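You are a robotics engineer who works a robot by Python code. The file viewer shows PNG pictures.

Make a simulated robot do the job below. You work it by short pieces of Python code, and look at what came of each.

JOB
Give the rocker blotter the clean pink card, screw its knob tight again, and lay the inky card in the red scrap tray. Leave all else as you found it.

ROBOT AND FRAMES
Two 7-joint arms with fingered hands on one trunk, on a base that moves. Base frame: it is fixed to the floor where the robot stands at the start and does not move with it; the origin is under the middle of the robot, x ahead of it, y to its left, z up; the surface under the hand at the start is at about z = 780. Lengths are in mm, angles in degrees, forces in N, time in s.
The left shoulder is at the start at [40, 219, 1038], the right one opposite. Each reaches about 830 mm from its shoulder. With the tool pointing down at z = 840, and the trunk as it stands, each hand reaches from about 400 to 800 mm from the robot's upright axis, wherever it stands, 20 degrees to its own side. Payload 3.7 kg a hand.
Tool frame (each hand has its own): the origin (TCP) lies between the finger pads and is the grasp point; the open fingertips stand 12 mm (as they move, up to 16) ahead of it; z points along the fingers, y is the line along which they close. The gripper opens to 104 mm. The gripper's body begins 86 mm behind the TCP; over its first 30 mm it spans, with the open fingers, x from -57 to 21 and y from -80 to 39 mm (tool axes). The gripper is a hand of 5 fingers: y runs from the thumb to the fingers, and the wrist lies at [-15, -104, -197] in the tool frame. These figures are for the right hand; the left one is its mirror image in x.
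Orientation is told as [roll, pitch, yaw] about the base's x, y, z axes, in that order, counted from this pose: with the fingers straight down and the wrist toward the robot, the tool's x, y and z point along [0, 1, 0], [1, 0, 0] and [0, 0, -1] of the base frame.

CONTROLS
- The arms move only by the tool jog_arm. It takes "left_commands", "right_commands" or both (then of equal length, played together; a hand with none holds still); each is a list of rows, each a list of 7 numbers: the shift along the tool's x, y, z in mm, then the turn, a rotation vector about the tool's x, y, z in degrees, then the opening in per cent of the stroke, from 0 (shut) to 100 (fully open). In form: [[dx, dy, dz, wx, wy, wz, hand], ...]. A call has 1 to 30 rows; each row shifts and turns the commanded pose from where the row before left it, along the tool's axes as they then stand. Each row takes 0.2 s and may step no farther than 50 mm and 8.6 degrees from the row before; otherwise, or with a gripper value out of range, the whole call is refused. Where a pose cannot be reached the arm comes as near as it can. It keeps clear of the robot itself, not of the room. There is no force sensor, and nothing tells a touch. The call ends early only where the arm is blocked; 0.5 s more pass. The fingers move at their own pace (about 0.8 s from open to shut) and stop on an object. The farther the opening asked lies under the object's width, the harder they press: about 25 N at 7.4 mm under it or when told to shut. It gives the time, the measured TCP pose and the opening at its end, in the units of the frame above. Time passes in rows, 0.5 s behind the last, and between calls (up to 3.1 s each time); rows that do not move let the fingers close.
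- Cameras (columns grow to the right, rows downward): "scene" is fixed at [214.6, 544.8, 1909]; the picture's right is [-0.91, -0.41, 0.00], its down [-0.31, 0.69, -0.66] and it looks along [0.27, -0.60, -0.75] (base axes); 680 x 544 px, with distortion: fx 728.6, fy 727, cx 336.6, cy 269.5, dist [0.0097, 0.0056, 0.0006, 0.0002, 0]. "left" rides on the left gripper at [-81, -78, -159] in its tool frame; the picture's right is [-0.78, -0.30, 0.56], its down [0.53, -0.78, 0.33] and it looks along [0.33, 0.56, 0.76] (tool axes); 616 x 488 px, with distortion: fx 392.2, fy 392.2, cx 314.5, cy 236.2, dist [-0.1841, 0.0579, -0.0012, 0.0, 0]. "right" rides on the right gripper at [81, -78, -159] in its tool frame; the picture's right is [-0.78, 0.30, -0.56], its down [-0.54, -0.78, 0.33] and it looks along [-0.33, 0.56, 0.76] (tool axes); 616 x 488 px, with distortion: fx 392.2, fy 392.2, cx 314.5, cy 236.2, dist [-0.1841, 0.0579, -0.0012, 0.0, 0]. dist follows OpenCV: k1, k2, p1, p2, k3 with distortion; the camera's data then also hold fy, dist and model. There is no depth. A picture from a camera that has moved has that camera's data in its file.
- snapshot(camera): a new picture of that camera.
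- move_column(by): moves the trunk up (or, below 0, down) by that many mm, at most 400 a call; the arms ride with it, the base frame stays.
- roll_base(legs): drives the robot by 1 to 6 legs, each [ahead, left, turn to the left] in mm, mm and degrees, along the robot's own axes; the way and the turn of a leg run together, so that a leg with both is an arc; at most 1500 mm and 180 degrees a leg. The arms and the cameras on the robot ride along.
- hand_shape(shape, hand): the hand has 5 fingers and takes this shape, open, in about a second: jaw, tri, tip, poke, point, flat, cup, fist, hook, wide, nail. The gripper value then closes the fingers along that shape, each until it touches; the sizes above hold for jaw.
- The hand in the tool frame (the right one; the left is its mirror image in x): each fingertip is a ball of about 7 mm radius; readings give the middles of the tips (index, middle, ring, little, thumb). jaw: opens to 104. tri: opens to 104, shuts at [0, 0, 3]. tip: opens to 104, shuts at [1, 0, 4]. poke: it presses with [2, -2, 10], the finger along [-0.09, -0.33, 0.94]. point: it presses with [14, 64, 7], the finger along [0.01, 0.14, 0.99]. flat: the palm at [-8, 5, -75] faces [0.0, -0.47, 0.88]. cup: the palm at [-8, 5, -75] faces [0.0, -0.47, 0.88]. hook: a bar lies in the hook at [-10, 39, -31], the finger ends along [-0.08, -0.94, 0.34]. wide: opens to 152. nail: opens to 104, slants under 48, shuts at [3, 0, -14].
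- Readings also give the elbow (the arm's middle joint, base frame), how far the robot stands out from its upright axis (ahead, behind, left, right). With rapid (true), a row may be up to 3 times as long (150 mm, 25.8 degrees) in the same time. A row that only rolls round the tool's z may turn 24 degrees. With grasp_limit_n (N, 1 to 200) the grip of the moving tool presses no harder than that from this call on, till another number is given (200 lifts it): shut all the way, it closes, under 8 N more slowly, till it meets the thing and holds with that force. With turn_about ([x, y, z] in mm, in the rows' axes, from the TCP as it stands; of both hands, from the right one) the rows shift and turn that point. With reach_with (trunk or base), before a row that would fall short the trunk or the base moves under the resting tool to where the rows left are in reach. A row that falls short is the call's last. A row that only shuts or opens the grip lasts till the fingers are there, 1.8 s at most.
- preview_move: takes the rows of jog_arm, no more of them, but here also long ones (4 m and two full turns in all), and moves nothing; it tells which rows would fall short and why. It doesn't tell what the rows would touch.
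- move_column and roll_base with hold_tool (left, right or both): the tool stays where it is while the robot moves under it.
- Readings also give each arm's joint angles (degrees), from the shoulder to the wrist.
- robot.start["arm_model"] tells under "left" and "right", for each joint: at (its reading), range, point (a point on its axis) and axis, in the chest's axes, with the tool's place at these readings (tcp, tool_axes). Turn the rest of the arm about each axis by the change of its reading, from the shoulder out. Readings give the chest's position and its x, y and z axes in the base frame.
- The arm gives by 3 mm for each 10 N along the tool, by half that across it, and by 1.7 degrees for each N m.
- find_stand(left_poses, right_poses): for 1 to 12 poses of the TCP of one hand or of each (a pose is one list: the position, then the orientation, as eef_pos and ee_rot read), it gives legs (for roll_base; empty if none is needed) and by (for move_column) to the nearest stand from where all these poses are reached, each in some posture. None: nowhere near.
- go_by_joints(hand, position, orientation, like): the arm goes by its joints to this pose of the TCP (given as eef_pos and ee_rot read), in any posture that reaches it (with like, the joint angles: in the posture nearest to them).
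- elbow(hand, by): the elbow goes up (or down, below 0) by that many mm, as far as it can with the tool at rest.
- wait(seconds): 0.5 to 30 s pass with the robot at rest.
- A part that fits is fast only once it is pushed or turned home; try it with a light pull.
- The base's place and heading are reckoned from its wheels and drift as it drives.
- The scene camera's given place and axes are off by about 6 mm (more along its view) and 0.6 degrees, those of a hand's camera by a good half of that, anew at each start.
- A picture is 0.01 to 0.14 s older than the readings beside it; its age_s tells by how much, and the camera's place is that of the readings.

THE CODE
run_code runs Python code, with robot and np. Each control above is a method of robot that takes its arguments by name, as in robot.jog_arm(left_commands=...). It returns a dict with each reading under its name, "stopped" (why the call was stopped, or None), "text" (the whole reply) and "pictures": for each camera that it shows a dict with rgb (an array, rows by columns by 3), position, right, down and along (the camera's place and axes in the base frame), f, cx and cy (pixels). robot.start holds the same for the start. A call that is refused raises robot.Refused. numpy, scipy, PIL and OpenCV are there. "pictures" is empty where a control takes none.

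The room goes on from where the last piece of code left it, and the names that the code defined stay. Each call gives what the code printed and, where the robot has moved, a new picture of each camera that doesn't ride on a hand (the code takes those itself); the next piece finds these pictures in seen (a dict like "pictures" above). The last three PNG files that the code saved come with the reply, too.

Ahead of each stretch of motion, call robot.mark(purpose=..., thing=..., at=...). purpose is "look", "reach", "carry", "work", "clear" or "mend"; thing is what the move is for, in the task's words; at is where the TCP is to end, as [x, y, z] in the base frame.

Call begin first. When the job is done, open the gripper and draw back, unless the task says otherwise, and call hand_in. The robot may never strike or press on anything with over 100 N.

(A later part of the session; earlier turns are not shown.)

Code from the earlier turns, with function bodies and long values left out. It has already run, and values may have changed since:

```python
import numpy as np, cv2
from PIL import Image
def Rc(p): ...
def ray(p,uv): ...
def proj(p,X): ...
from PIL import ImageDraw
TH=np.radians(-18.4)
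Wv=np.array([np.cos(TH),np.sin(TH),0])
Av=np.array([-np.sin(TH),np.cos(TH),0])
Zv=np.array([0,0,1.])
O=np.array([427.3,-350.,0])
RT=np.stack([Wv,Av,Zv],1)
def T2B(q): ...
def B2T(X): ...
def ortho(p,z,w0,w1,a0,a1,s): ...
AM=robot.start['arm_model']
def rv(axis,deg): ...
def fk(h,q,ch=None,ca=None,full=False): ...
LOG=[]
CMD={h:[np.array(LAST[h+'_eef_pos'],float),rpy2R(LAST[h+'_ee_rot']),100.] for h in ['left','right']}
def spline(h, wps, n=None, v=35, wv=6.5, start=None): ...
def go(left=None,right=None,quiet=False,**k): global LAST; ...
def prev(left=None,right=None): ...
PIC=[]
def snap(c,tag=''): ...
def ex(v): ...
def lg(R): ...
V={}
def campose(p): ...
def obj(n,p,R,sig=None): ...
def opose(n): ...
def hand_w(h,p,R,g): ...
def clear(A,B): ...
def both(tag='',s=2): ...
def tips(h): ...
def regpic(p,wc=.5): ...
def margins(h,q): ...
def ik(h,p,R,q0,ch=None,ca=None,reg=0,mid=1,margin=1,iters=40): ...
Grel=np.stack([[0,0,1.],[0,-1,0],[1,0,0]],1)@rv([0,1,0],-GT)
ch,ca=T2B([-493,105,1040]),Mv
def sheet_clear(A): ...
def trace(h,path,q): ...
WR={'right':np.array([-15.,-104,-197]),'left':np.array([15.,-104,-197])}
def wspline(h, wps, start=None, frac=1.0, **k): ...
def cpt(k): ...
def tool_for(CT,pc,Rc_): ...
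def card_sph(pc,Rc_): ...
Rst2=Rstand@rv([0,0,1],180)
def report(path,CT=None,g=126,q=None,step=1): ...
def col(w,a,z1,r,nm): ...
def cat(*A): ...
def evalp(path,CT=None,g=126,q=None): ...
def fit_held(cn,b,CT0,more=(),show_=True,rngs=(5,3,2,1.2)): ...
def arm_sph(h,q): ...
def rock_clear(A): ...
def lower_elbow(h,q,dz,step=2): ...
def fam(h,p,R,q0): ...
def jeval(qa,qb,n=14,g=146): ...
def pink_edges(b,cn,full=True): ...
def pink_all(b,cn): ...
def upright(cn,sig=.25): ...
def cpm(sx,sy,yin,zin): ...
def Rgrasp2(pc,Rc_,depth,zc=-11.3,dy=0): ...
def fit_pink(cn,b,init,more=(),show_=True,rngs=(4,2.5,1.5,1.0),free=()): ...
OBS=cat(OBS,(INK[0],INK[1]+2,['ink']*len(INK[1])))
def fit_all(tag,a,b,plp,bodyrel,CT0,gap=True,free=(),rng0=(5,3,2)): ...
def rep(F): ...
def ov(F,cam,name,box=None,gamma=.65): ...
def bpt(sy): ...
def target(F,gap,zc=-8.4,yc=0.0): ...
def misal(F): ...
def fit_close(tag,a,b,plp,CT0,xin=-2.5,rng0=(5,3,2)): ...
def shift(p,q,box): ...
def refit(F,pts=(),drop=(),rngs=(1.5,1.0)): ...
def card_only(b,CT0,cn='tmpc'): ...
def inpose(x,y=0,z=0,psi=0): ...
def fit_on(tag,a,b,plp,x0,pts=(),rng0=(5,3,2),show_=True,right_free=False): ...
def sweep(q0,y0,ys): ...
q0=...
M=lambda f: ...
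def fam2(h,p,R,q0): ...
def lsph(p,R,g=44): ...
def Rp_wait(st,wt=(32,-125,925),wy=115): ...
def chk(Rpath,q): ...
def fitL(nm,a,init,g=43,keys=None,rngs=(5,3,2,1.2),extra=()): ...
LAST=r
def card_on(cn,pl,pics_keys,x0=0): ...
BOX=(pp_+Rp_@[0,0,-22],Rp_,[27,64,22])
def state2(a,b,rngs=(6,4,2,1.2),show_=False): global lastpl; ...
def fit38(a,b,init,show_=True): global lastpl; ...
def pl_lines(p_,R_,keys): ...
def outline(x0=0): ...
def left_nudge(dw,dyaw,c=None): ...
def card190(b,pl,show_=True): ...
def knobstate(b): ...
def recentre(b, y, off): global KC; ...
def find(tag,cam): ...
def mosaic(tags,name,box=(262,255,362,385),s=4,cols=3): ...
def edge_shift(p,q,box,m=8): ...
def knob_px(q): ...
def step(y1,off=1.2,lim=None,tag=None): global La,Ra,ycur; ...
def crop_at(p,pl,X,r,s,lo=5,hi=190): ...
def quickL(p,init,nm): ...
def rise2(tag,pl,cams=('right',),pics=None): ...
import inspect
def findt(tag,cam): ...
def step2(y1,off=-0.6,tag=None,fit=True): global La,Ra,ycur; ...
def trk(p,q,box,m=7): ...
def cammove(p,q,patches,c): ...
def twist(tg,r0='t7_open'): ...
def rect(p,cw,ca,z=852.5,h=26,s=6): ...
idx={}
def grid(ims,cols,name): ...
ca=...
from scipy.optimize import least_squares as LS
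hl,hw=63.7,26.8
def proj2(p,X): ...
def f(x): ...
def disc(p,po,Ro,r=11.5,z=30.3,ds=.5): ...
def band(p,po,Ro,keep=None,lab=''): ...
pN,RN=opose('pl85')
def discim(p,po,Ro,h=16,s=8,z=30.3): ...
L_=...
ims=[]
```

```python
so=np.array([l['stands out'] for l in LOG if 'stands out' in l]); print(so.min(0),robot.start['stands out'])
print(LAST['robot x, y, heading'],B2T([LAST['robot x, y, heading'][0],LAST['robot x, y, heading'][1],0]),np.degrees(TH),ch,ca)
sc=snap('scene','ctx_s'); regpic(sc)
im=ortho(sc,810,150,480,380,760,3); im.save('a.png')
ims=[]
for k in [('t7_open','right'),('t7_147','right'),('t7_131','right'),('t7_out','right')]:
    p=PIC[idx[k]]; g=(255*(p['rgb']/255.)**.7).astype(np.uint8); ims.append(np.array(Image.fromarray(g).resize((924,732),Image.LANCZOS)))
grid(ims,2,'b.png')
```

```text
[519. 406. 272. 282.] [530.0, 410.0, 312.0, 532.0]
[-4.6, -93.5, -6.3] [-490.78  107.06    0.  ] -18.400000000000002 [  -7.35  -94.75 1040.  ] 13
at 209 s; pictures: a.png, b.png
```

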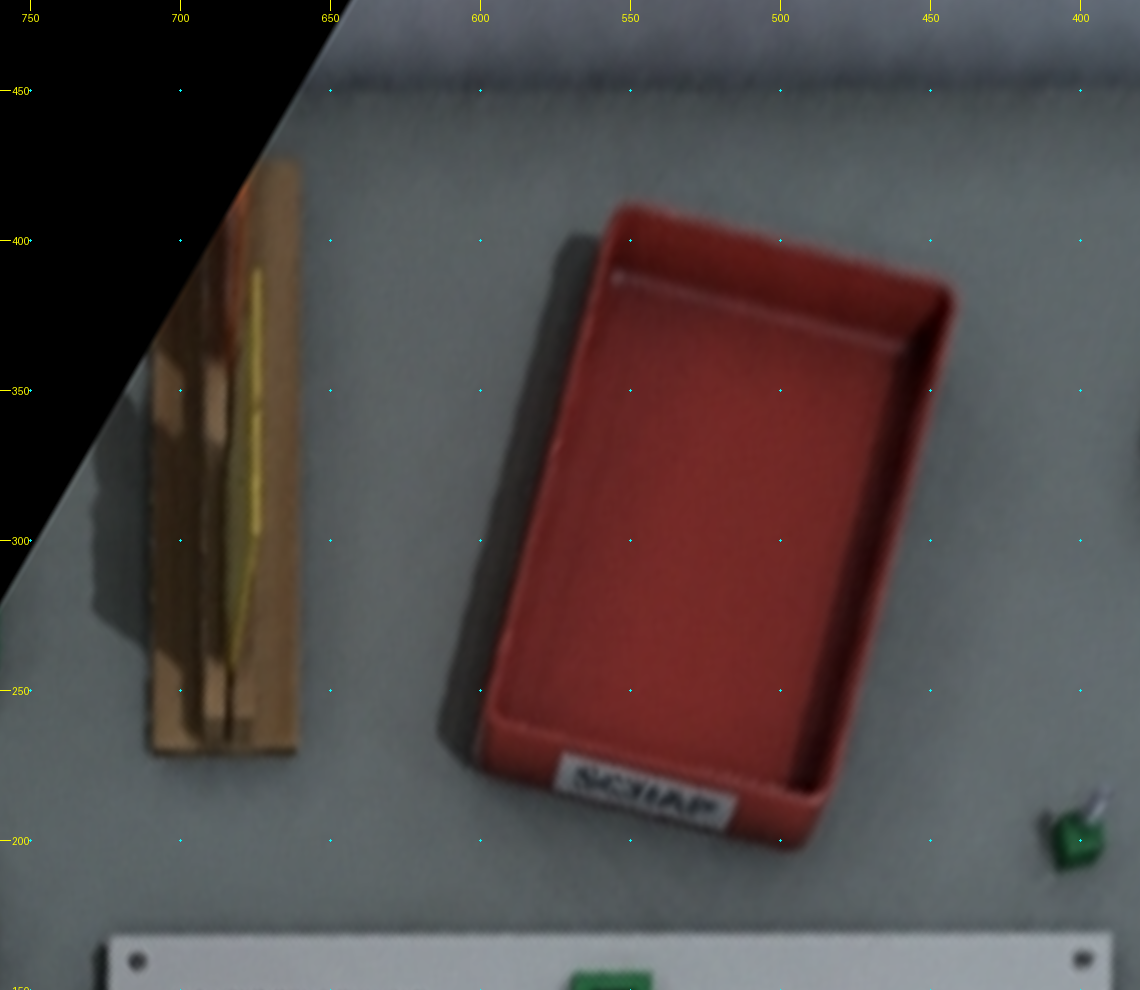

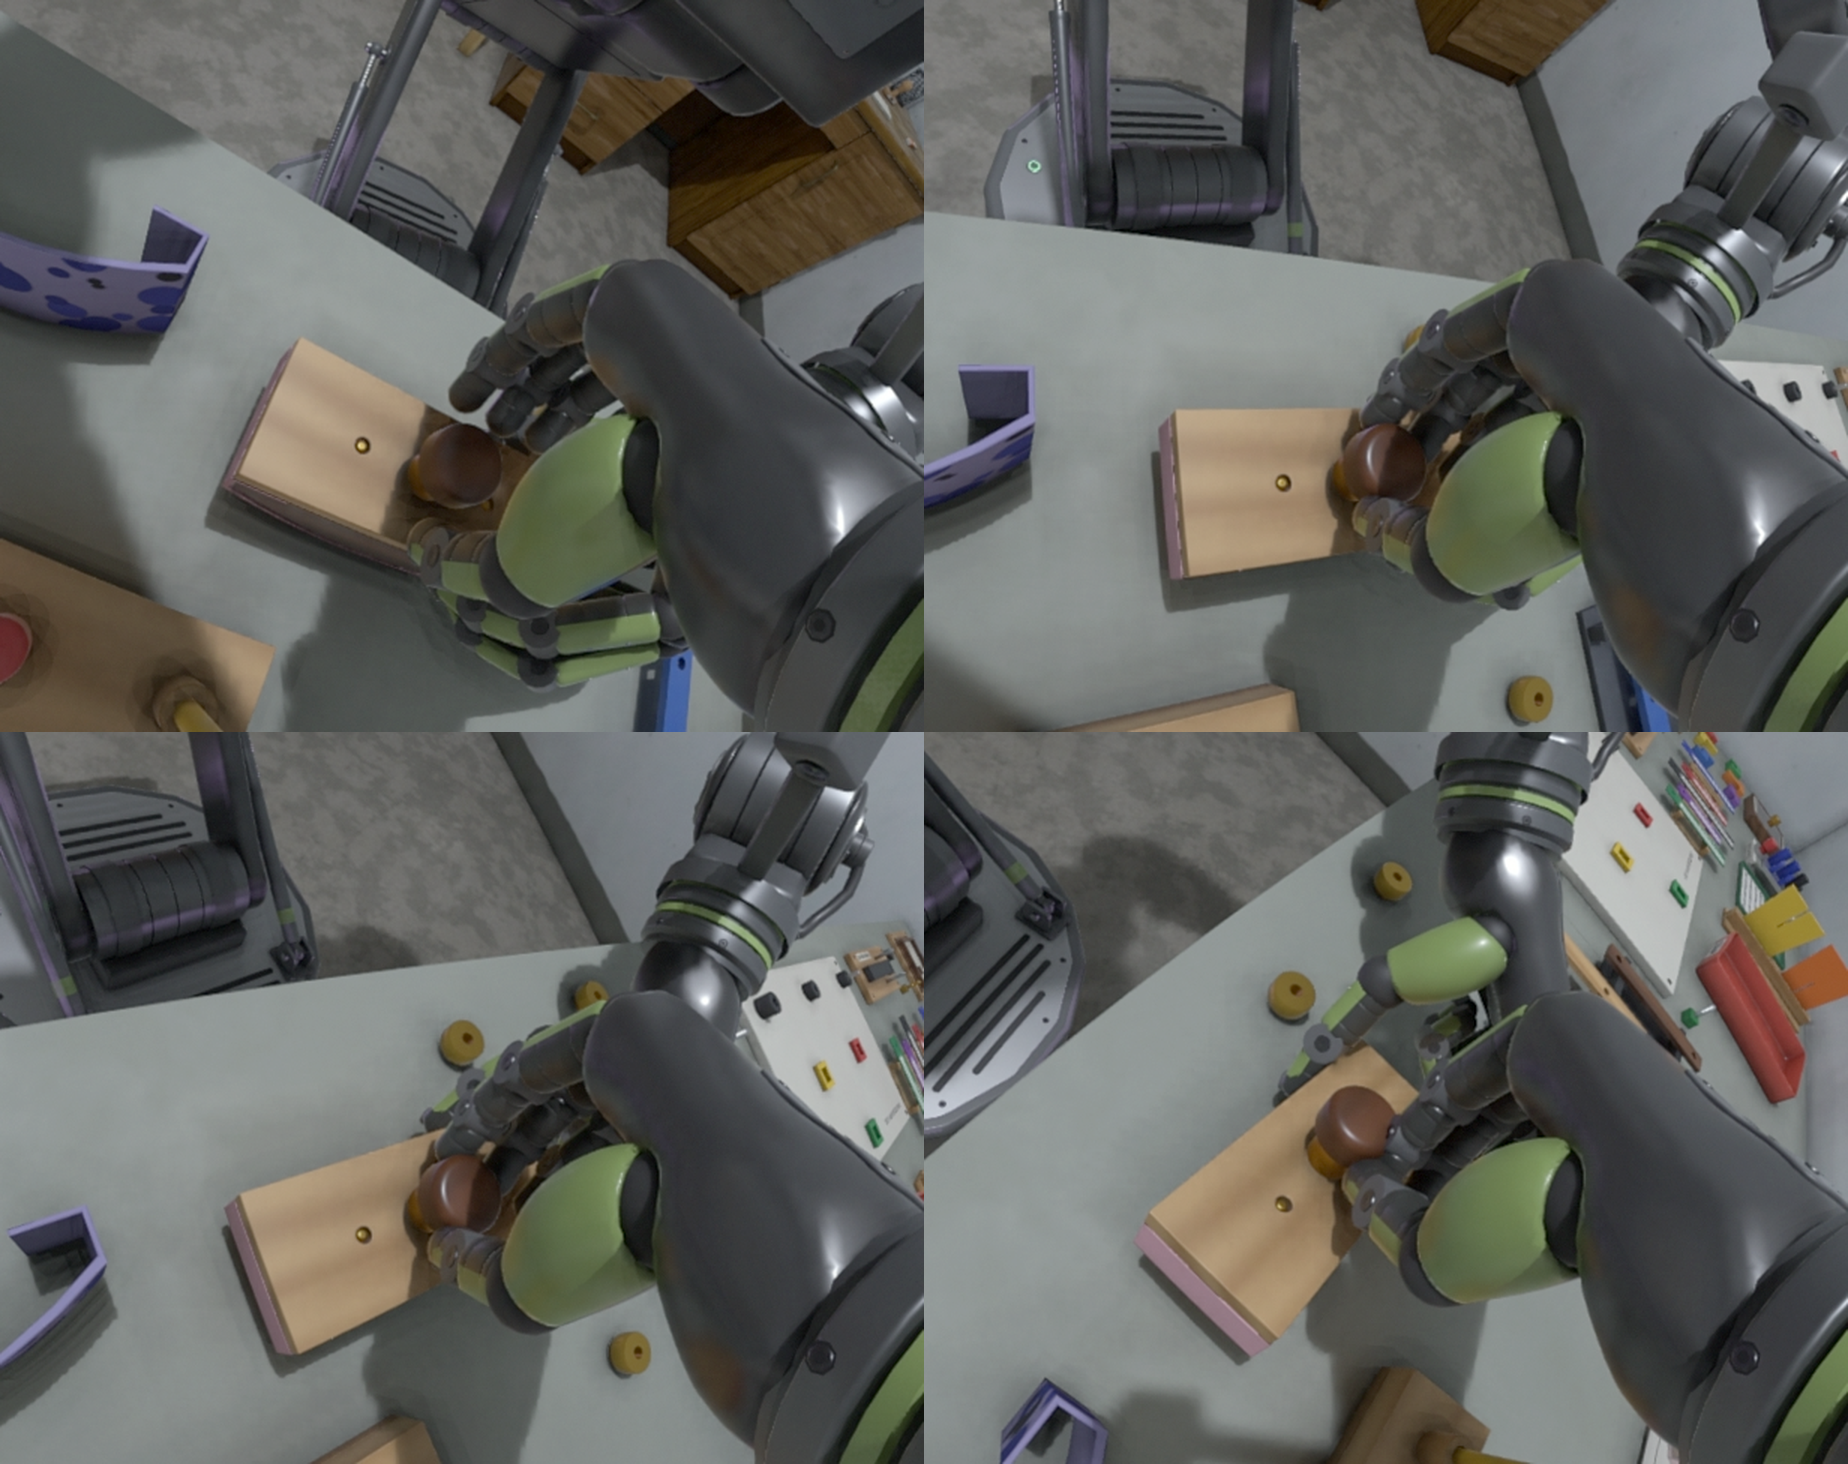

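```python
def cpic(p):
    cp,cR=campose(p); q=dict(p); q['position']=cp; q['right'],q['down'],q['along']=cR[:,0],cR[:,1],cR[:,2]; return q
def onz(p,uv,z):
    o,v=ray(cpic(p),uv); return B2T(o+v*(z-o[2])/v[2])
def floor_ortho(ps,z,w0,w1,a0,a1,s):
    ws=np.arange(w1,w0,-1/s); as_=np.arange(a1,a0,-1/s); Wg,Ag=np.meshgrid(ws,as_,indexing='ij'); X=O+Wg[...,None]*Wv+Ag[...,None]*Av+z*Zv
    outs=[]
    for p in ps:
        p=cpic(p); Y=(X.reshape(-1,3)-p['position'])@Rc(p); uv=proj(p,X.reshape(-1,3)); bad=(Y[:,2]<1)|(np.hypot(Y[:,0],Y[:,1])/np.maximum(Y[:,2],1)>1.3); uv[bad]=-10
        uv=uv.reshape(*Wg.shape,2).astype(np.float32); g=(255*(p['rgb']/255.)**.7).astype(np.uint8)
        im=Image.fromarray(cv2.remap(g,uv[...,0],uv[...,1],cv2.INTER_LINEAR)); d=ImageDraw.Draw(im)
        for w in range(int(np.ceil(w0/200))*200,int(w1),200):
            d.text((2,(w1-w)*s-5),str(w),fill='yellow')
            for a in range(int(np.ceil(a0/200))*200,int(a1),200): x,y=(a1-a)*s,(w1-w)*s; d.ellipse([x-1.5,y-1.5,x+1.5,y+1.5],fill='cyan')
        for a in range(int(np.ceil(a0/200))*200,int(a1),200): d.text(((a1-a)*s-8,2),str(a),fill='yellow')
        outs.append(np.array(im))
    return outs
grid(floor_ortho([PIC[idx[k]] for k in [('t7_open','right'),('t7_147','right'),('t7_out','right')]]+[sc],0,-1700,300,-500,1700,.38),2,'a.png')
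```

```text
at 209 s; pictures: a.png
```

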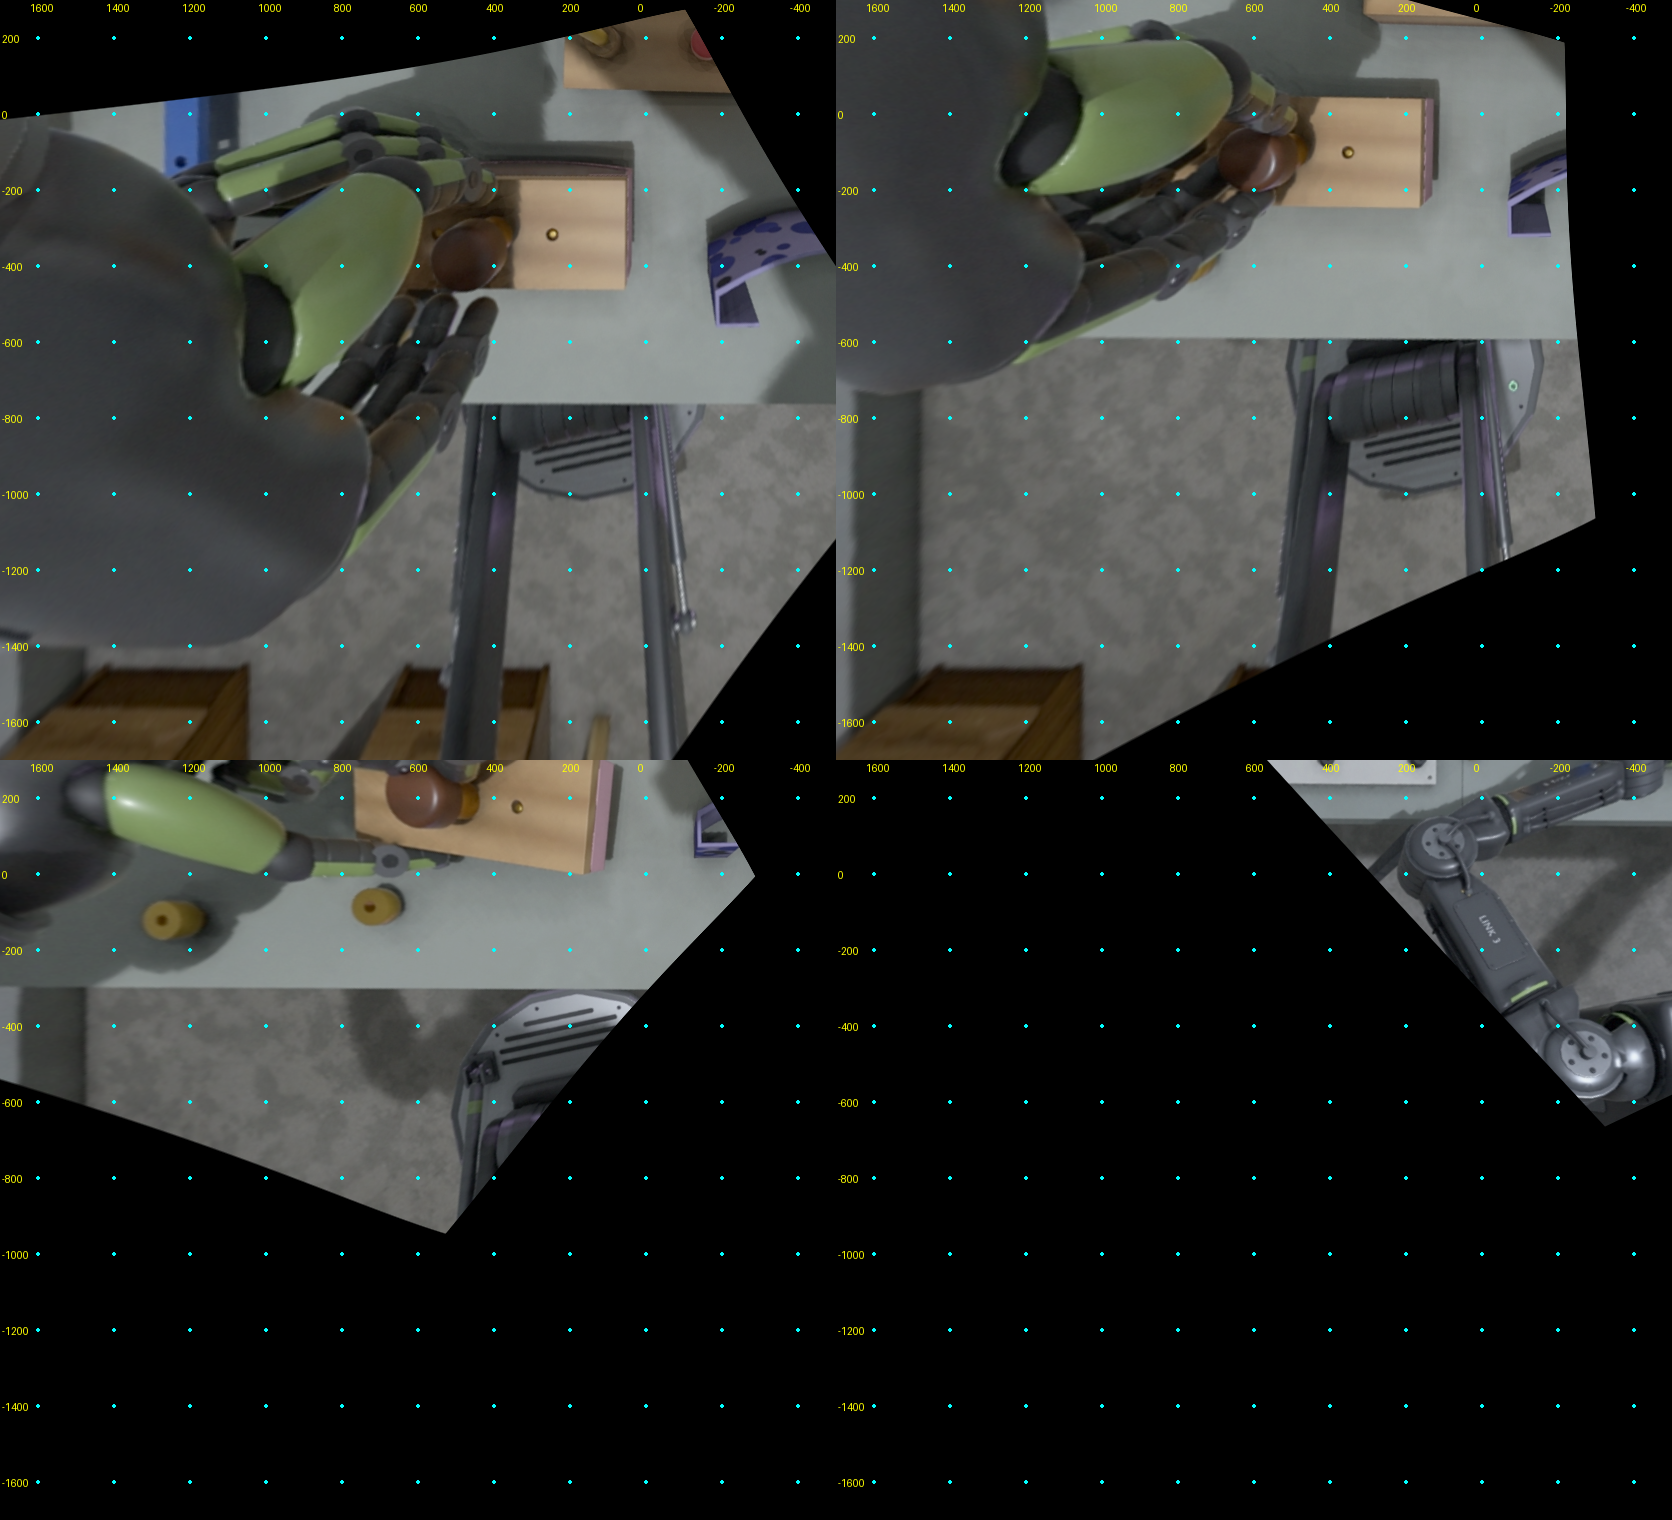

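```python
TRAY=dict(c=np.array([313.5,522.]),yaw=-14.3,hl=88.5,hw=58,zr=810,zf=783)
def tray_frame(): return T2B([*TRAY['c'],0]),RT@rv(Zv,TRAY['yaw'])
def tray_sph():
    po,Ro=tray_frame(); hl,hw=TRAY['hl']-1.5,TRAY['hw']-1.5; P=[]
    for z in np.linspace(TRAY['zf'],TRAY['zr']-1.5,8):
        k=3*(TRAY['zr']-z)/27
        P+=[[x,s*(hw-k),z] for x in np.linspace(-hl,hl,45) for s in(-1,1)]+[[s*(hl-k),y,z] for y in np.linspace(-hw,hw,30) for s in(-1,1)]
    P=np.array(P); return po+P@Ro.T,np.full(len(P),1.5),['tray']*len(P)
pc6,Rc6=opose('ink6'); pg,Rg=Rgrasp2(pc6,Rc6,7.5,-11.4,1.2); CTn=(Rg.T@(pc6-pg),Rg.T@Rc6)
def release(th,lat=27,lon=0,gap=0.5,CT=None,dyaw=0):
    CT=CT or CTn; po,Ro=tray_frame()
    Rc_=rv(Zv,TRAY['yaw']+dyaw-90)@Rst2@rv([0,1,0],-th); X=card_sph(np.zeros(3),Rc_)[0]; apex=Rc_@[V['card'][1],0,-V['card'][3]]
    pc=po+Ro@[lon,lat,0]-apex*[1,1,0]; pc[2]=TRAY['zf']+gap-X[:,2].min()
    return tool_for(CT,pc,Rc_),(pc,Rc_)
TS_=tray_sph()
for th in (0,45,50,55,60,65,70):
    for lat in (27,35):
        (p,R),(pc,Rc_)=release(th,lat if th else -18)
        out=[]
        for g in (126,140):
            H=hand_w('right',p,R,g); out.append((clear(H,TS_)[:2],round((H[0][:,2]-H[1]).min()-783)))
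        print(th,lat,B2T(p),out,'card',clear(card_sph(pc,Rc_),TS_)[0],'wrist',B2T(p+R@WR['right']))
print(AM['right']['range'])
```

```text
0 27 [314.   528.81 829.84] [((np.float64(15.1), 'thumb'), 35), ((np.float64(11.3), 'index'), 35)] card 17.7 wrist [ 218.02  573.33 1026.45]
0 35 [314.   528.81 829.84] [((np.float64(15.1), 'thumb'), 35), ((np.float64(11.3), 'index'), 35)] card 17.7 wrist [ 218.02  573.33 1026.45]
45 27 [315.23 533.65 833.68] [((np.float64(11.0), 'ring'), 28), ((np.float64(5.3), 'ring'), 28)] card 1.3 wrist [183.51 437.93 986.45]
45 35 [317.21 541.4  833.68] [((np.float64(11.0), 'ring'), 28), ((np.float64(5.3), 'ring'), 28)] card -0.8 wrist [185.48 445.69 986.45]
50 27 [314.16 529.46 832.15] [((np.float64(8.6), 'little'), 24), ((np.float64(2.4), 'little'), 24)] card 4.2 wrist [179.27 421.31 973.42]
50 35 [316.14 537.21 832.15] [((np.float64(8.6), 'little'), 24), ((np.float64(2.3), 'little'), 24)] card 0.2 wrist [181.25 429.06 973.42]
55 27 [313.13 525.42 830.25] [((np.float64(4.9), 'little'), 19), ((np.float64(0.6), 'little'), 19)] card 7.2 wrist [175.33 405.84 958.94]
55 35 [315.11 533.17 830.25] [((np.float64(7.6), 'little'), 19), ((np.float64(0.6), 'little'), 19)] card 2.1 wrist [177.3  413.59 958.94]
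60 27 [312.15 521.55 828.  ] [((np.float64(-2.3), 'little'), 13), ((np.float64(-2.2), 'little'), 13)] card 10.4 wrist [171.71 391.66 943.13]
60 35 [314.12 529.3  828.  ] [((np.float64(2.3), 'little'), 13), ((np.float64(0.1), 'little'), 13)] card 4.5 wrist [173.69 399.41 943.13]
65 27 [311.21 517.89 825.4 ] [((np.float64(-6.8), 'little'), 8), ((np.float64(-6.4), 'little'), 8)] card 13.5 wrist [168.45 378.86 926.11]
65 35 [313.19 525.64 825.4 ] [((np.float64(-5.5), 'little'), 8), ((np.float64(-5.5), 'little'), 8)] card 6.9 wrist [170.43 386.62 926.11]
70 27 [310.34 514.46 822.49] [((np.float64(-8.0), 'little'), 2), ((np.float64(-7.5), 'little'), 2)] card 16.7 wrist [165.57 367.56 908.  ]
70 35 [312.31 522.21 822.49] [((np.float64(-8.7), 'little'), 2), ((np.float64(-8.6), 'little'), 2)] card 9.2 wrist [167.54 375.31 908.  ]
[[-66.0, 170.0], [-23.0, 147.0], [-147.0, 147.0], [2.0, 144.0], [-164.0, 164.0], [-115.0, 115.0], [-172.0, 172.0]]
at 209 s; pictures: none, as the robot has not moved
```

```python
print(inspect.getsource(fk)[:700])
ch0,ca0=np.array(LAST['chest position']),-6.35
ch,ca=ch0,ca0
q0=LAST['right_joint angles']; print(q0, fk('right',q0,ch,ca)[0],LAST['right_eef_pos'])
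```

```text
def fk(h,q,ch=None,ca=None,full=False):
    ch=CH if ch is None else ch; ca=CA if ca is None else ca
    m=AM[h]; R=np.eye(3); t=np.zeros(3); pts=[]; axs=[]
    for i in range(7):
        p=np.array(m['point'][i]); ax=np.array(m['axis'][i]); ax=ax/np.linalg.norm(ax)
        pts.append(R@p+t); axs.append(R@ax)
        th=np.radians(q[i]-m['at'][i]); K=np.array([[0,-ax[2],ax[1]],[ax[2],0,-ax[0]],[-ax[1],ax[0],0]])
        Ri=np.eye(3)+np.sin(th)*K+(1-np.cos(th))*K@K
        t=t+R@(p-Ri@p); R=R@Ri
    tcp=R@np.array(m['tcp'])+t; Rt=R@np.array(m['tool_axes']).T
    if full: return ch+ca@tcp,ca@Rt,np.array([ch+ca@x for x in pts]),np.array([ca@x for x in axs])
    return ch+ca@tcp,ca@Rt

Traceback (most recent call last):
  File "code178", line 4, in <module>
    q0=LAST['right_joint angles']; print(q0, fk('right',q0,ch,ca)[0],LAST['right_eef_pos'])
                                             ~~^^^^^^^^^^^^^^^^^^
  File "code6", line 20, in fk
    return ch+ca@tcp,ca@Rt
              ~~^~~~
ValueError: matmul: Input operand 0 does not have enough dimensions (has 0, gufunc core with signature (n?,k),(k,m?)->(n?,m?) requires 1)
at 209 s; pictures: none, as the robot has not moved
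```

```python
ch0=np.array([-6.,-95.,1040.]); ca0=np.array(LAST['chest axes']).T
ch,ca=ch0,ca0
q0=LAST['right_joint angles']; print(q0, fk('right',q0,ch,ca)[0],LAST['right_eef_pos'])
# leg A: from the knob to the hover over the card
pR,RR,_=CMD['right']
HOV=45
A_wps=[(pR+RT@[4,-3,14],RR,0),(pR+RT@[4,-20,48],RR,10),(T2B([-12,-110,905]),rv(Zv,4)@Rg,70),(pg+[0,0,HOV],Rg,100)]
pathA=spline('right',A_wps,v=32)
trA=trace('right',pathA,q0); print(len(pathA),max(e for q,e in trA),min(margins('right',q) for q,e in trA),trA[-1][0])
qg,_=ik('right',pg,Rg,trA[-1][0],ch,ca); print('grasp q',qg)
def chest_for(w,a,h):
    Rb=rv(Zv,np.degrees(TH)+h); return T2B([w,a,0])+[0,0,1040],Rb
def ride(p,R,w,a,h):
    c1,R1=chest_for(w,a,h); M=R1@rv(Zv,-6.35).T; return c1+M@(p-np.array([-4.6,-93.5,1040])),M@R
(pr,Rr),_=release(45,20,-3)
res=[]
for h in (0,12,22,32,45):
    for a in (250,350,450,550,650):
        ch,ca=chest_for(-450,a,h)
        p1,R1=ride(pg+[0,0,110],Rg,-450,a,h)
        q1,_=ik('right',p1,R1,qg,ch,ca)
        path=wspline('right',[(pr+[0,0,70],Rr,72),(pr,Rr,72)],start=(p1,R1,72))
        tr=trace('right',path,q1); print(h,a,'n',len(path),'err %.1f'%max(e for q,e in tr),'marg %.0f'%min(margins('right',q) for q,e in tr),tr[-1][0].round(0),'start',B2T(p1).round(0))
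ch,ca=ch0,ca0
```

```text
[102.1, 54.7, -106.0, 92.8, 129.6, -63.8, -64.0] [ 432.84 -348.12  848.95] [433.0, -349.1, 851.3]
8 2.7847474288855413e-13 36.34128130891443 [ 72.42  86.84 -66.16 104.24 119.61 -71.11 -68.13]
grasp q [ 61.93  86.95 -63.64 104.42 118.75 -64.56 -72.27]
0 250 n 25 err 160.4 marg 1 [  82.  -19. -104.   15.   66.  -32.   91.] start [ -51. -120.  938.]
0 350 n 22 err 58.0 marg 4 [ 83. -18. -97.  15.  73. -32.  75.] start [-51. -20. 938.]
0 450 n 19 err 36.0 marg 1 [ 84. -19. -74.   3.  78. -34.  42.] start [-51.  80. 938.]
0 550 n 19 err 0.0 marg 27 [ 79.   4. -65.  30.  63. -43.  50.] start [-51. 180. 938.]
0 650 n 19 err 0.0 marg 34 [ 76.  15. -59.  37.  67. -46.  40.] start [-51. 280. 938.]
12 250 n 21 err 55.7 marg 1 [ 82. -22. -97.   3.  72. -32.  77.] start [ 17. -29. 938.]
12 350 n 21 err 4.2 marg 5 [ 83. -12. -73.   7.  61. -37.  64.] start [ 17.  71. 938.]
12 450 n 21 err 0.0 marg 34 [ 75.  13. -65.  46.  47. -48.  73.] start [ 17. 171. 938.]
12 550 n 21 err 0.0 marg 34 [ 71.  28. -61.  58.  52. -49.  67.] start [ 17. 271. 938.]
12 650 n 21 err 0.0 marg 34 [ 69.  39. -58.  60.  62. -48.  55.] start [ 17. 371. 938.]
22 250 n 23 err 28.4 marg 1 [ 84. -12. -85.   3.  64. -36.  75.] start [ 58.  56. 938.]
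22 350 n 23 err 0.0 marg 34 [ 75.  14. -64.  45.  39. -52.  83.] start [ 58. 156. 938.]
22 450 n 23 err 0.0 marg 34 [ 70.  31. -61.  63.  43. -54.  81.] start [ 58. 256. 938.]
22 550 n 23 err 0.0 marg 34 [ 66.  45. -59.  72.  51. -52.  75.] start [ 58. 356. 938.]
22 650 n 23 err 0.0 marg 34 [ 62.  57. -54.  73.  62. -48.  63.] start [ 58. 456. 938.]
32 250 n 24 err 0.0 marg 33 [ 77.  11. -63.  35.  35. -51.  88.] start [ 84. 147. 938.]
32 350 n 24 err 0.0 marg 34 [ 69.  32. -59.  63.  36. -58.  90.] start [ 84. 247. 938.]
32 450 n 24 err 0.0 marg 34 [ 64.  48. -58.  77.  42. -57.  88.] start [ 84. 347. 938.]
32 550 n 24 err 0.0 marg 34 [ 58.  62. -54.  83.  52. -51.  81.] start [ 84. 447. 938.]
32 650 n 24 err 0.0 marg 34 [ 50.  75. -50.  82.  66. -43.  69.] start [ 84. 547. 938.]
45 250 n 26 err 0.0 marg 34 [ 68.  36. -56.  61.  31. -62.  96.] start [ 94. 270. 938.]
45 350 n 26 err 0.0 marg 34 [ 61.  54. -55.  79.  37. -61.  97.] start [ 94. 370. 938.]
45 450 n 26 err 0.0 marg 34 [ 53.  71. -52.  89.  45. -55.  96.] start [ 94. 470. 938.]
45 550 n 26 err 0.0 marg 34 [ 46.  87. -54.  93.  56. -41.  93.] start [ 94. 570. 938.]
45 650 n 26 err 0.0 marg 34 [ 57. 100. -73.  90.  74. -27.  77.] start [ 94. 670. 938.]
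at 209 s; pictures: none, as the robot has not moved
```

```python
for l in LOG:
    if 'right_eef_pos' in l and 85<l['time_s']<160:
        print(l['time_s'],B2T(l['right_eef_pos']).round(0),np.round(l['right_ee_rot']),l['right_opening'],np.round(l['right_joint angles']),B2T(l['right_elbow']).round(0),l['chest position'][2])
for q in fam2('right',pg,Rg,qg): print(q.round(0),B2T(fk('right',q,ch,ca,True)[2][3]).round(0))
```

```text
92.8 [  -9. -150.  999.] [  0.   0. -18.] 151.4 [  74.   71.  -36.  120.   73. -105.   49.] [-234. -366. 1022.] 1040.7
97.9 [   2.   84. 1004.] [-100.  -70.  100.] 151.4 [ 29.  49. -53. 131. -79. -47.  88.] [-248. -304.  852.] 1040.9
100.8 [  57.  114. 1005.] [-93. -70.  92.] 124.7 [ 36.  41. -52. 120. -73. -42.  84.] [-215. -258.  846.] 1040.9
102.1 [  35.  104. 1005.] [-93. -70.  92.] 122.6 [ 34.  44. -52. 125. -72. -44.  82.] [-228. -276.  849.] 1040.9
103.6 [  44.  106. 1004.] [-95. -69.  93.] 138.5 [ 34.  43. -52. 123. -74. -43.  83.] [-221. -270.  849.] 1040.9
104.5 [  44.  106. 1004.] [-95. -69.  93.] 129.6 [ 34.  43. -52. 123. -74. -43.  83.] [-221. -270.  849.] 1040.9
105.4 [  43.  106. 1004.] [-95. -69.  93.] 124.7 [ 34.  43. -52. 123. -73. -43.  83.] [-221. -270.  849.] 1040.9
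106.3 [  26.   97. 1006.] [-95. -69.  93.] 124.0 [ 32.  45. -52. 127. -73. -45.  81.] [-233. -281.  848.] 1040.9
111.2 [ -23. -173.  840.] [-11.   1.  71.] 120.2 [-16. 106.   3. 106. -44.  51.  99.] [-303. -388. 1124.] 1044.0
113.3 [ -22. -172.  827.] [-9.  1. 71.] 145.7 [-22. 106.   6. 104. -43.  50.  97.] [-296. -387. 1123.] 1044.0
114.4 [ -20. -163.  882.] [-9.  1. 71.] 145.7 [-16. 110.   7. 104. -40.  55. 101.] [-299. -382. 1145.] 1044.0
119.5 [211.  16. 856.] [-10.   0.  71.] 145.7 [ 82.  23. -52.  33. -91.  82. 104.] [ -96. -149. 1012.] 1037.1
121.9 [211.  15. 827.] [-10.  -0.  70.] 119.4 [ 78.  24. -52.  35. -91.  79. 103.] [-102. -153.  991.] 1037.1
126.7 [  -9.   78. 1004.] [-93. -72.  92.] 117.7 [  -1.    6.   -9.  134. -141.    8.  129.] [-389. -127.  726.] 1039.7
127.6 [   1.   84. 1006.] [-93. -71.  91.] 117.3 [   0.    4.  -10.  133. -142.    8.  128.] [-381. -113.  726.] 1039.7
128.4 [   2.   82. 1006.] [-95. -71.  92.] 117.6 [   1.    4.  -10.  132. -143.    7.  127.] [-383. -112.  723.] 1039.7
130.1 [   2.   83. 1005.] [-94. -72.  92.] 117.6 [   1.    3.  -10.  132. -142.    7.  127.] [-383. -112.  723.] 1039.7
131.5 [   7.   88. 1005.] [-93. -72.  90.] 117.6 [   2.    2.  -10.  131. -142.    8.  126.] [-376. -102.  726.] 1039.7
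133.5 [  49.  108. 1001.] [-89. -72.  89.] 117.9 [   9.    3.  -11.  122. -141.    7.  128.] [-337. -101.  731.] 1041.2
135.1 [  50.  109. 1001.] [-89. -71.  88.] 139.7 [  10.    3.  -11.  122. -141.    8.  128.] [-336.  -98.  733.] 1041.2
135.9 [  19.   93. 1003.] [-89. -71.  88.] 139.3 [   4.    3.   -9.  129. -140.   10.  127.] [-364. -102.  728.] 1041.2
147.8 [  31. -125.  925.] [ 0. -0. 96.] 43.0 [  75.   53.  -47.   73.  111. -111.  -75.] [-166. -301. 1002.] 1043.2
149.7 [  31. -125.  925.] [ 0. -0. 96.] 43.0 [  75.   53.  -47.   73.  111. -111.  -75.] [-166. -301. 1002.] 1043.2
151.1 [  31. -125.  925.] [ 0. -0. 96.] 43.0 [  75.   53.  -47.   72.  111. -112.  -75.] [-166. -296. 1003.] 1038.5
153.5 [  31. -125.  925.] [ 0. -0. 96.] 43.0 [  75.   53.  -47.   73.  111. -111.  -75.] [-166. -299. 1003.] 1040.8
154.6 [  31. -125.  925.] [ 0. -0. 96.] 43.0 [  75.   53.  -47.   73.  111. -111.  -75.] [-166. -299. 1003.] 1040.8
157.4 [  3.  -0. 848.] [ -0.  -0. 172.] 42.1 [  98.   29. -104.   68.  125. -112. -137.] [ -99. -176. 1075.] 1040.5
[ 57.  87. -59. 104. 118. -65. -72.] [-308. -401. 1031.]
[ 61.  87. -62. 104. 119. -65. -72.] [-308. -401. 1032.]
[ 71.  87. -73. 104. 119. -64. -73.] [-308. -401. 1035.]
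[ 81.  87. -84. 104. 120. -64. -73.] [-308. -401. 1038.]
[ 92.  87. -95. 104. 120. -63. -73.] [-308. -401. 1040.]
[ 102.   87. -105.  104.  121.  -63.  -73.] [-308. -401. 1043.]
[ 112.   87. -116.  104.  121.  -62.  -74.] [-308. -401. 1046.]
[ 123.   87. -127.  104.  122.  -62.  -74.] [-307. -401. 1049.]
[ 133.   86. -138.  104.  123.  -61.  -75.] [-307. -400. 1054.]
[ 54.  87. -55. 104. 118. -65. -72.] [-308. -401. 1029.]
[ 44.  86. -44. 104. 117. -66. -72.] [-308. -401. 1025.]
[ 34.  85. -33. 104. 116. -67. -71.] [-309. -400. 1019.]
[ 24.  83. -22. 104. 114. -69. -70.] [-309. -399. 1008.]
[ 17.  80. -11. 104. 111. -73. -68.] [-308. -396.  988.]
[ 13.  73.  -2. 104. 105. -80. -66.] [-305. -387.  954.]
[ 14.  65.   4. 104.  99. -88. -64.] [-299. -370.  916.]
[ 16.  57.  10. 104.  93. -97. -63.] [-289. -346.  880.]
[  19.   48.   15.  104.   86. -106.  -63.] [-275. -317.  850.]
at 209 s; pictures: none, as the robot has not moved
```

```python
A_wps=[(pR+RT@[8,-6,11],RR,0),(pR+RT@[8,-24,46],RR,6),(T2B([-12,-112,900]),rv(Zv,4)@Rg,70),(pg+[0,0,HOV],Rg,100)]
pathA=spline('right',A_wps,n=11)
Lh=hand_w('left',CMD['left'][0],CMD['left'][1],50)
cardS=card_sph(pc6,Rc6)
for p,R,o in pathA:
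    H=hand_w('right',p,R,o*1.04); print(B2T(p).round(0),round(o),clear(H,Lh)[0],clear(H,cardS)[0],clear(H,OBS),sheet_clear(H))
prev(right=pathA)
robot.mark(purpose='reach',thing='inky card',at=[round(float(v),1) for v in pathA[-1][0]])
go(right=pathA)
La,Ra=both('hov7')
```

```text
[ 13.  -4. 857.] 0 31.9 94.9 (np.float64(66.0), 'little', 'pencil') 999
[ 14. -11. 874.] 2 47.1 92.7 (np.float64(61.2), 'little', 'pencil') 999
[ 13. -20. 892.] 5 63.6 92.0 (np.float64(61.4), 'little', 'pencil') 999
[ 11. -35. 896.] 18 74.1 78.6 (np.float64(59.8), 'little', 'pencil') 112.0
[  5. -58. 898.] 34 89.2 62.8 (np.float64(60.3), 'little', 'pencil') 130.0
[ -4. -83. 899.] 51 106.1 54.5 (np.float64(53.2), 'thumb', 'ink') 138.0
[ -11. -107.  900.] 67 121.1 53.8 (np.float64(52.4), 'thumb', 'ink') 142.0
[ -15. -128.  898.] 78 131.3 52.5 (np.float64(50.9), 'thumb', 'ink') 105.0
[ -19. -146.  890.] 87 137.6 43.3 (np.float64(41.9), 'index', 'ink') 105.0
[ -22. -161.  880.] 94 142.6 32.4 (np.float64(31.0), 'index', 'ink') 103.0
[ -24. -172.  873.] 100 146.7 25.1 (np.float64(23.8), 'index', 'ink') 102.0
every row is in reach
right fingertips at the last pose, as now bent (base frame): [[346.0, -498.0, 870.0], [360.0, -506.0, 875.0], [376.0, -507.0, 878.0], [389.0, -510.0, 893.0], [339.0, -502.0, 874.0]]
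right T [ -24.87 -172.04  872.7 ] err [-1.25 -0.17  0.14] rot err [-0.14  0.09  0.06] open 97.3 q [108.5, 87.1, -103.2, 105.0, 121.0, -69.6, -68.2]
at 213 s; pictures: scene, l.png, r.png
```

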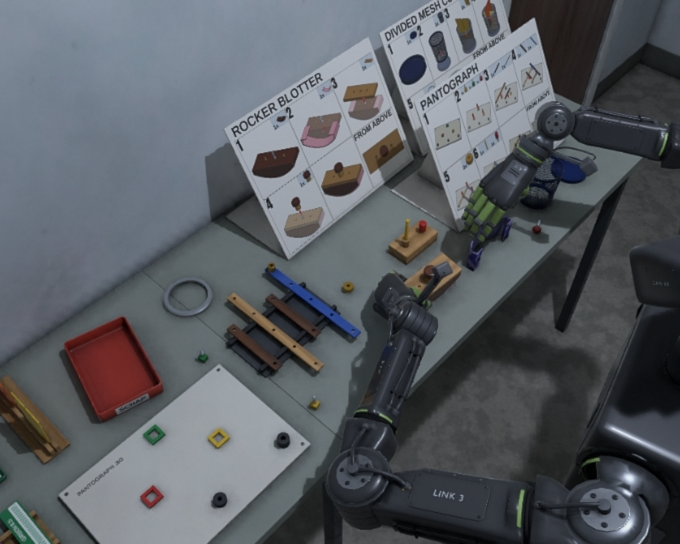

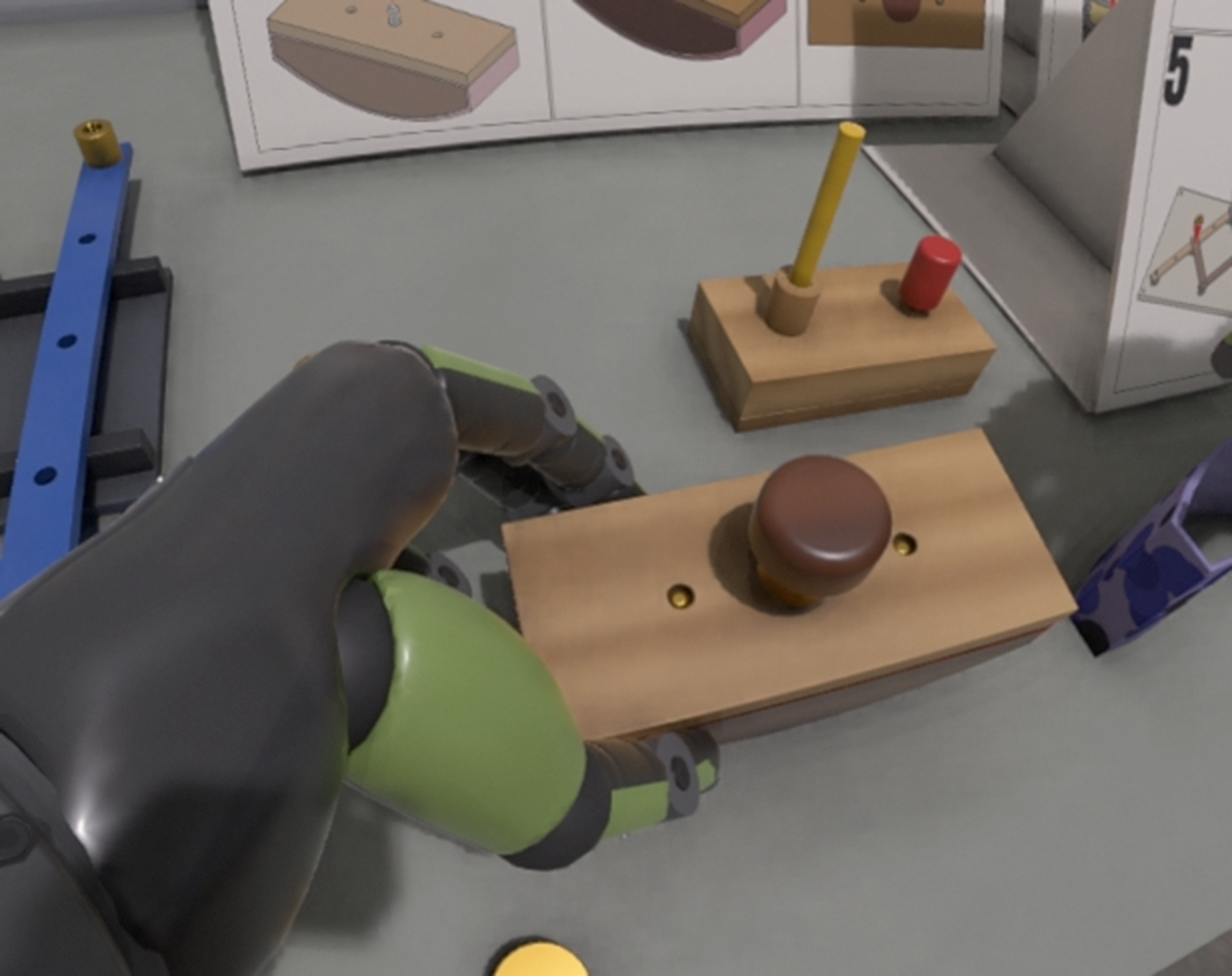

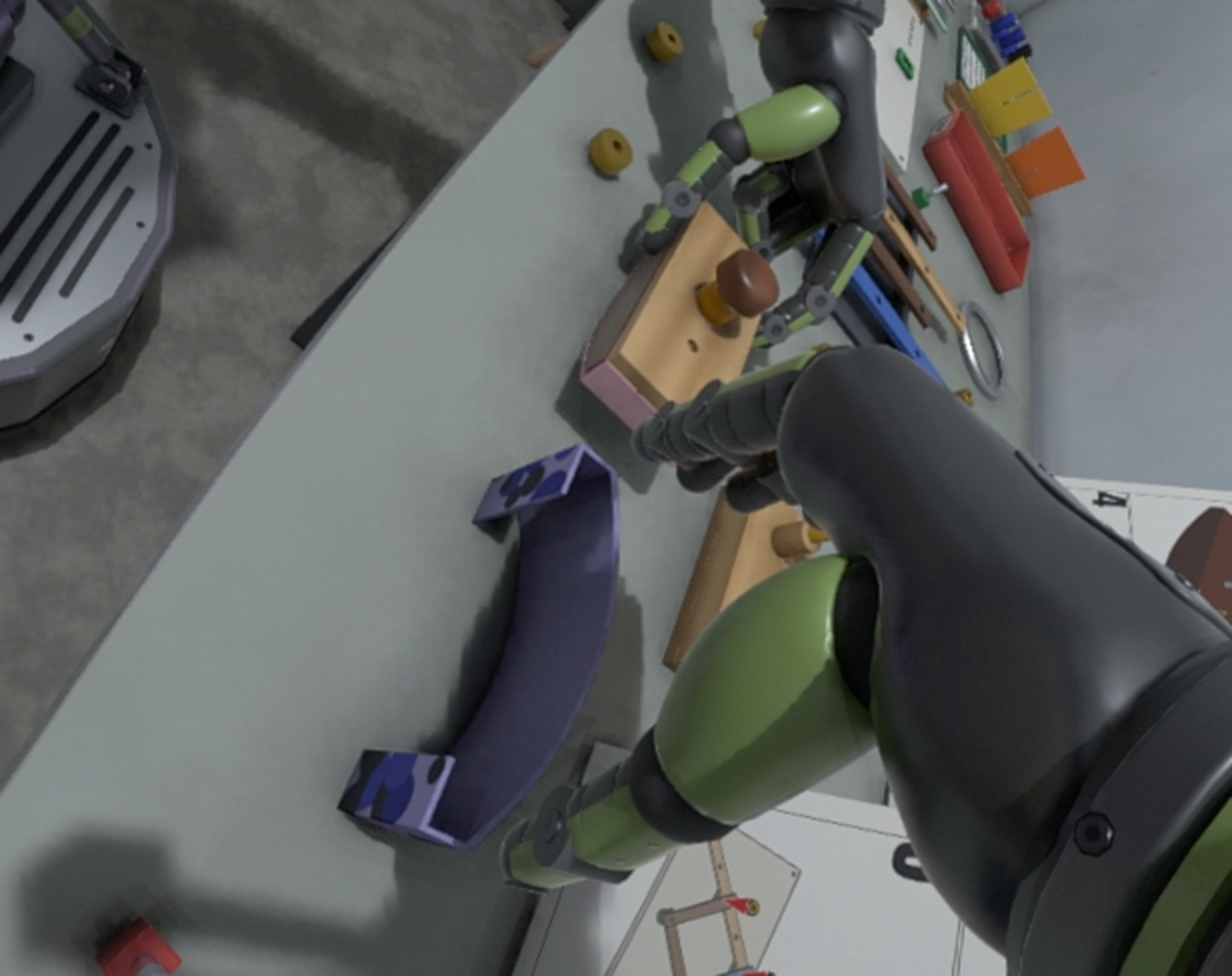

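```python
obsL={( hw, hl):(502,523),( hw,-hl):(981,428),(-hw,-hl):(1078,608)}
obsR={(-hw,-hl):(619,351),(-hw, hl):(706,201)}
s=LS(f,[0,3,825,-5,-3,-3]); print(s.x,s.fun.round(1))
obj('plX',T2B(s.x[:3]),RT@ex(s.x[3:]),[5]*3+[4]*3); lastpl='plX'
E,k=state2(La,Ra,rngs=(3,2,1.2),show_=True)
po,Ro=opose(lastpl); band(La,po,Ro,lambda x,y,l:(x*x+y*y<90),'now left')
print('left tips',tips('left'),LAST['left_opening'])
Image.fromarray(np.hstack([discim(La,po,Ro),discim(PIC[3],*opose('plate0'))])).resize((1024,512)).save('c.png')
```

```text
[  0.53   1.12 827.04  -5.54  -4.06  -4.62] [ 0.8 -0.7  0.3  0.7 -0.6  1.2  3.1  1.  -1.7 -1.1]
pl86 plate [ -1.02   1.77 828.17] [-5.11 -3.32 -4.11] knob [-18.81 173.43  25.91] tips [[5.6, 58.4, 3.3], [-10.8, 58.8, 4.7], [0.9, -60.5, 0.1]] alpha 4.8 open 97.3 n 108 med 0.22
now left     angle -5.0 rms 0.023 n 1117 profile [-0.23 -0.74 -0.62 -0.27 -0.08  0.   -0.07 -0.29 -0.42]
left tips [[ -8.   29.9   4.1]
 [  9.9  31.    4.7]
 [ 24.8  -4.3 -66.1]
 [ 36.9  -6.2 -71.1]
 [ -0.8 -31.7   2.9]] 42.5
at 213 s; pictures: a.png, b.png, c.png
```

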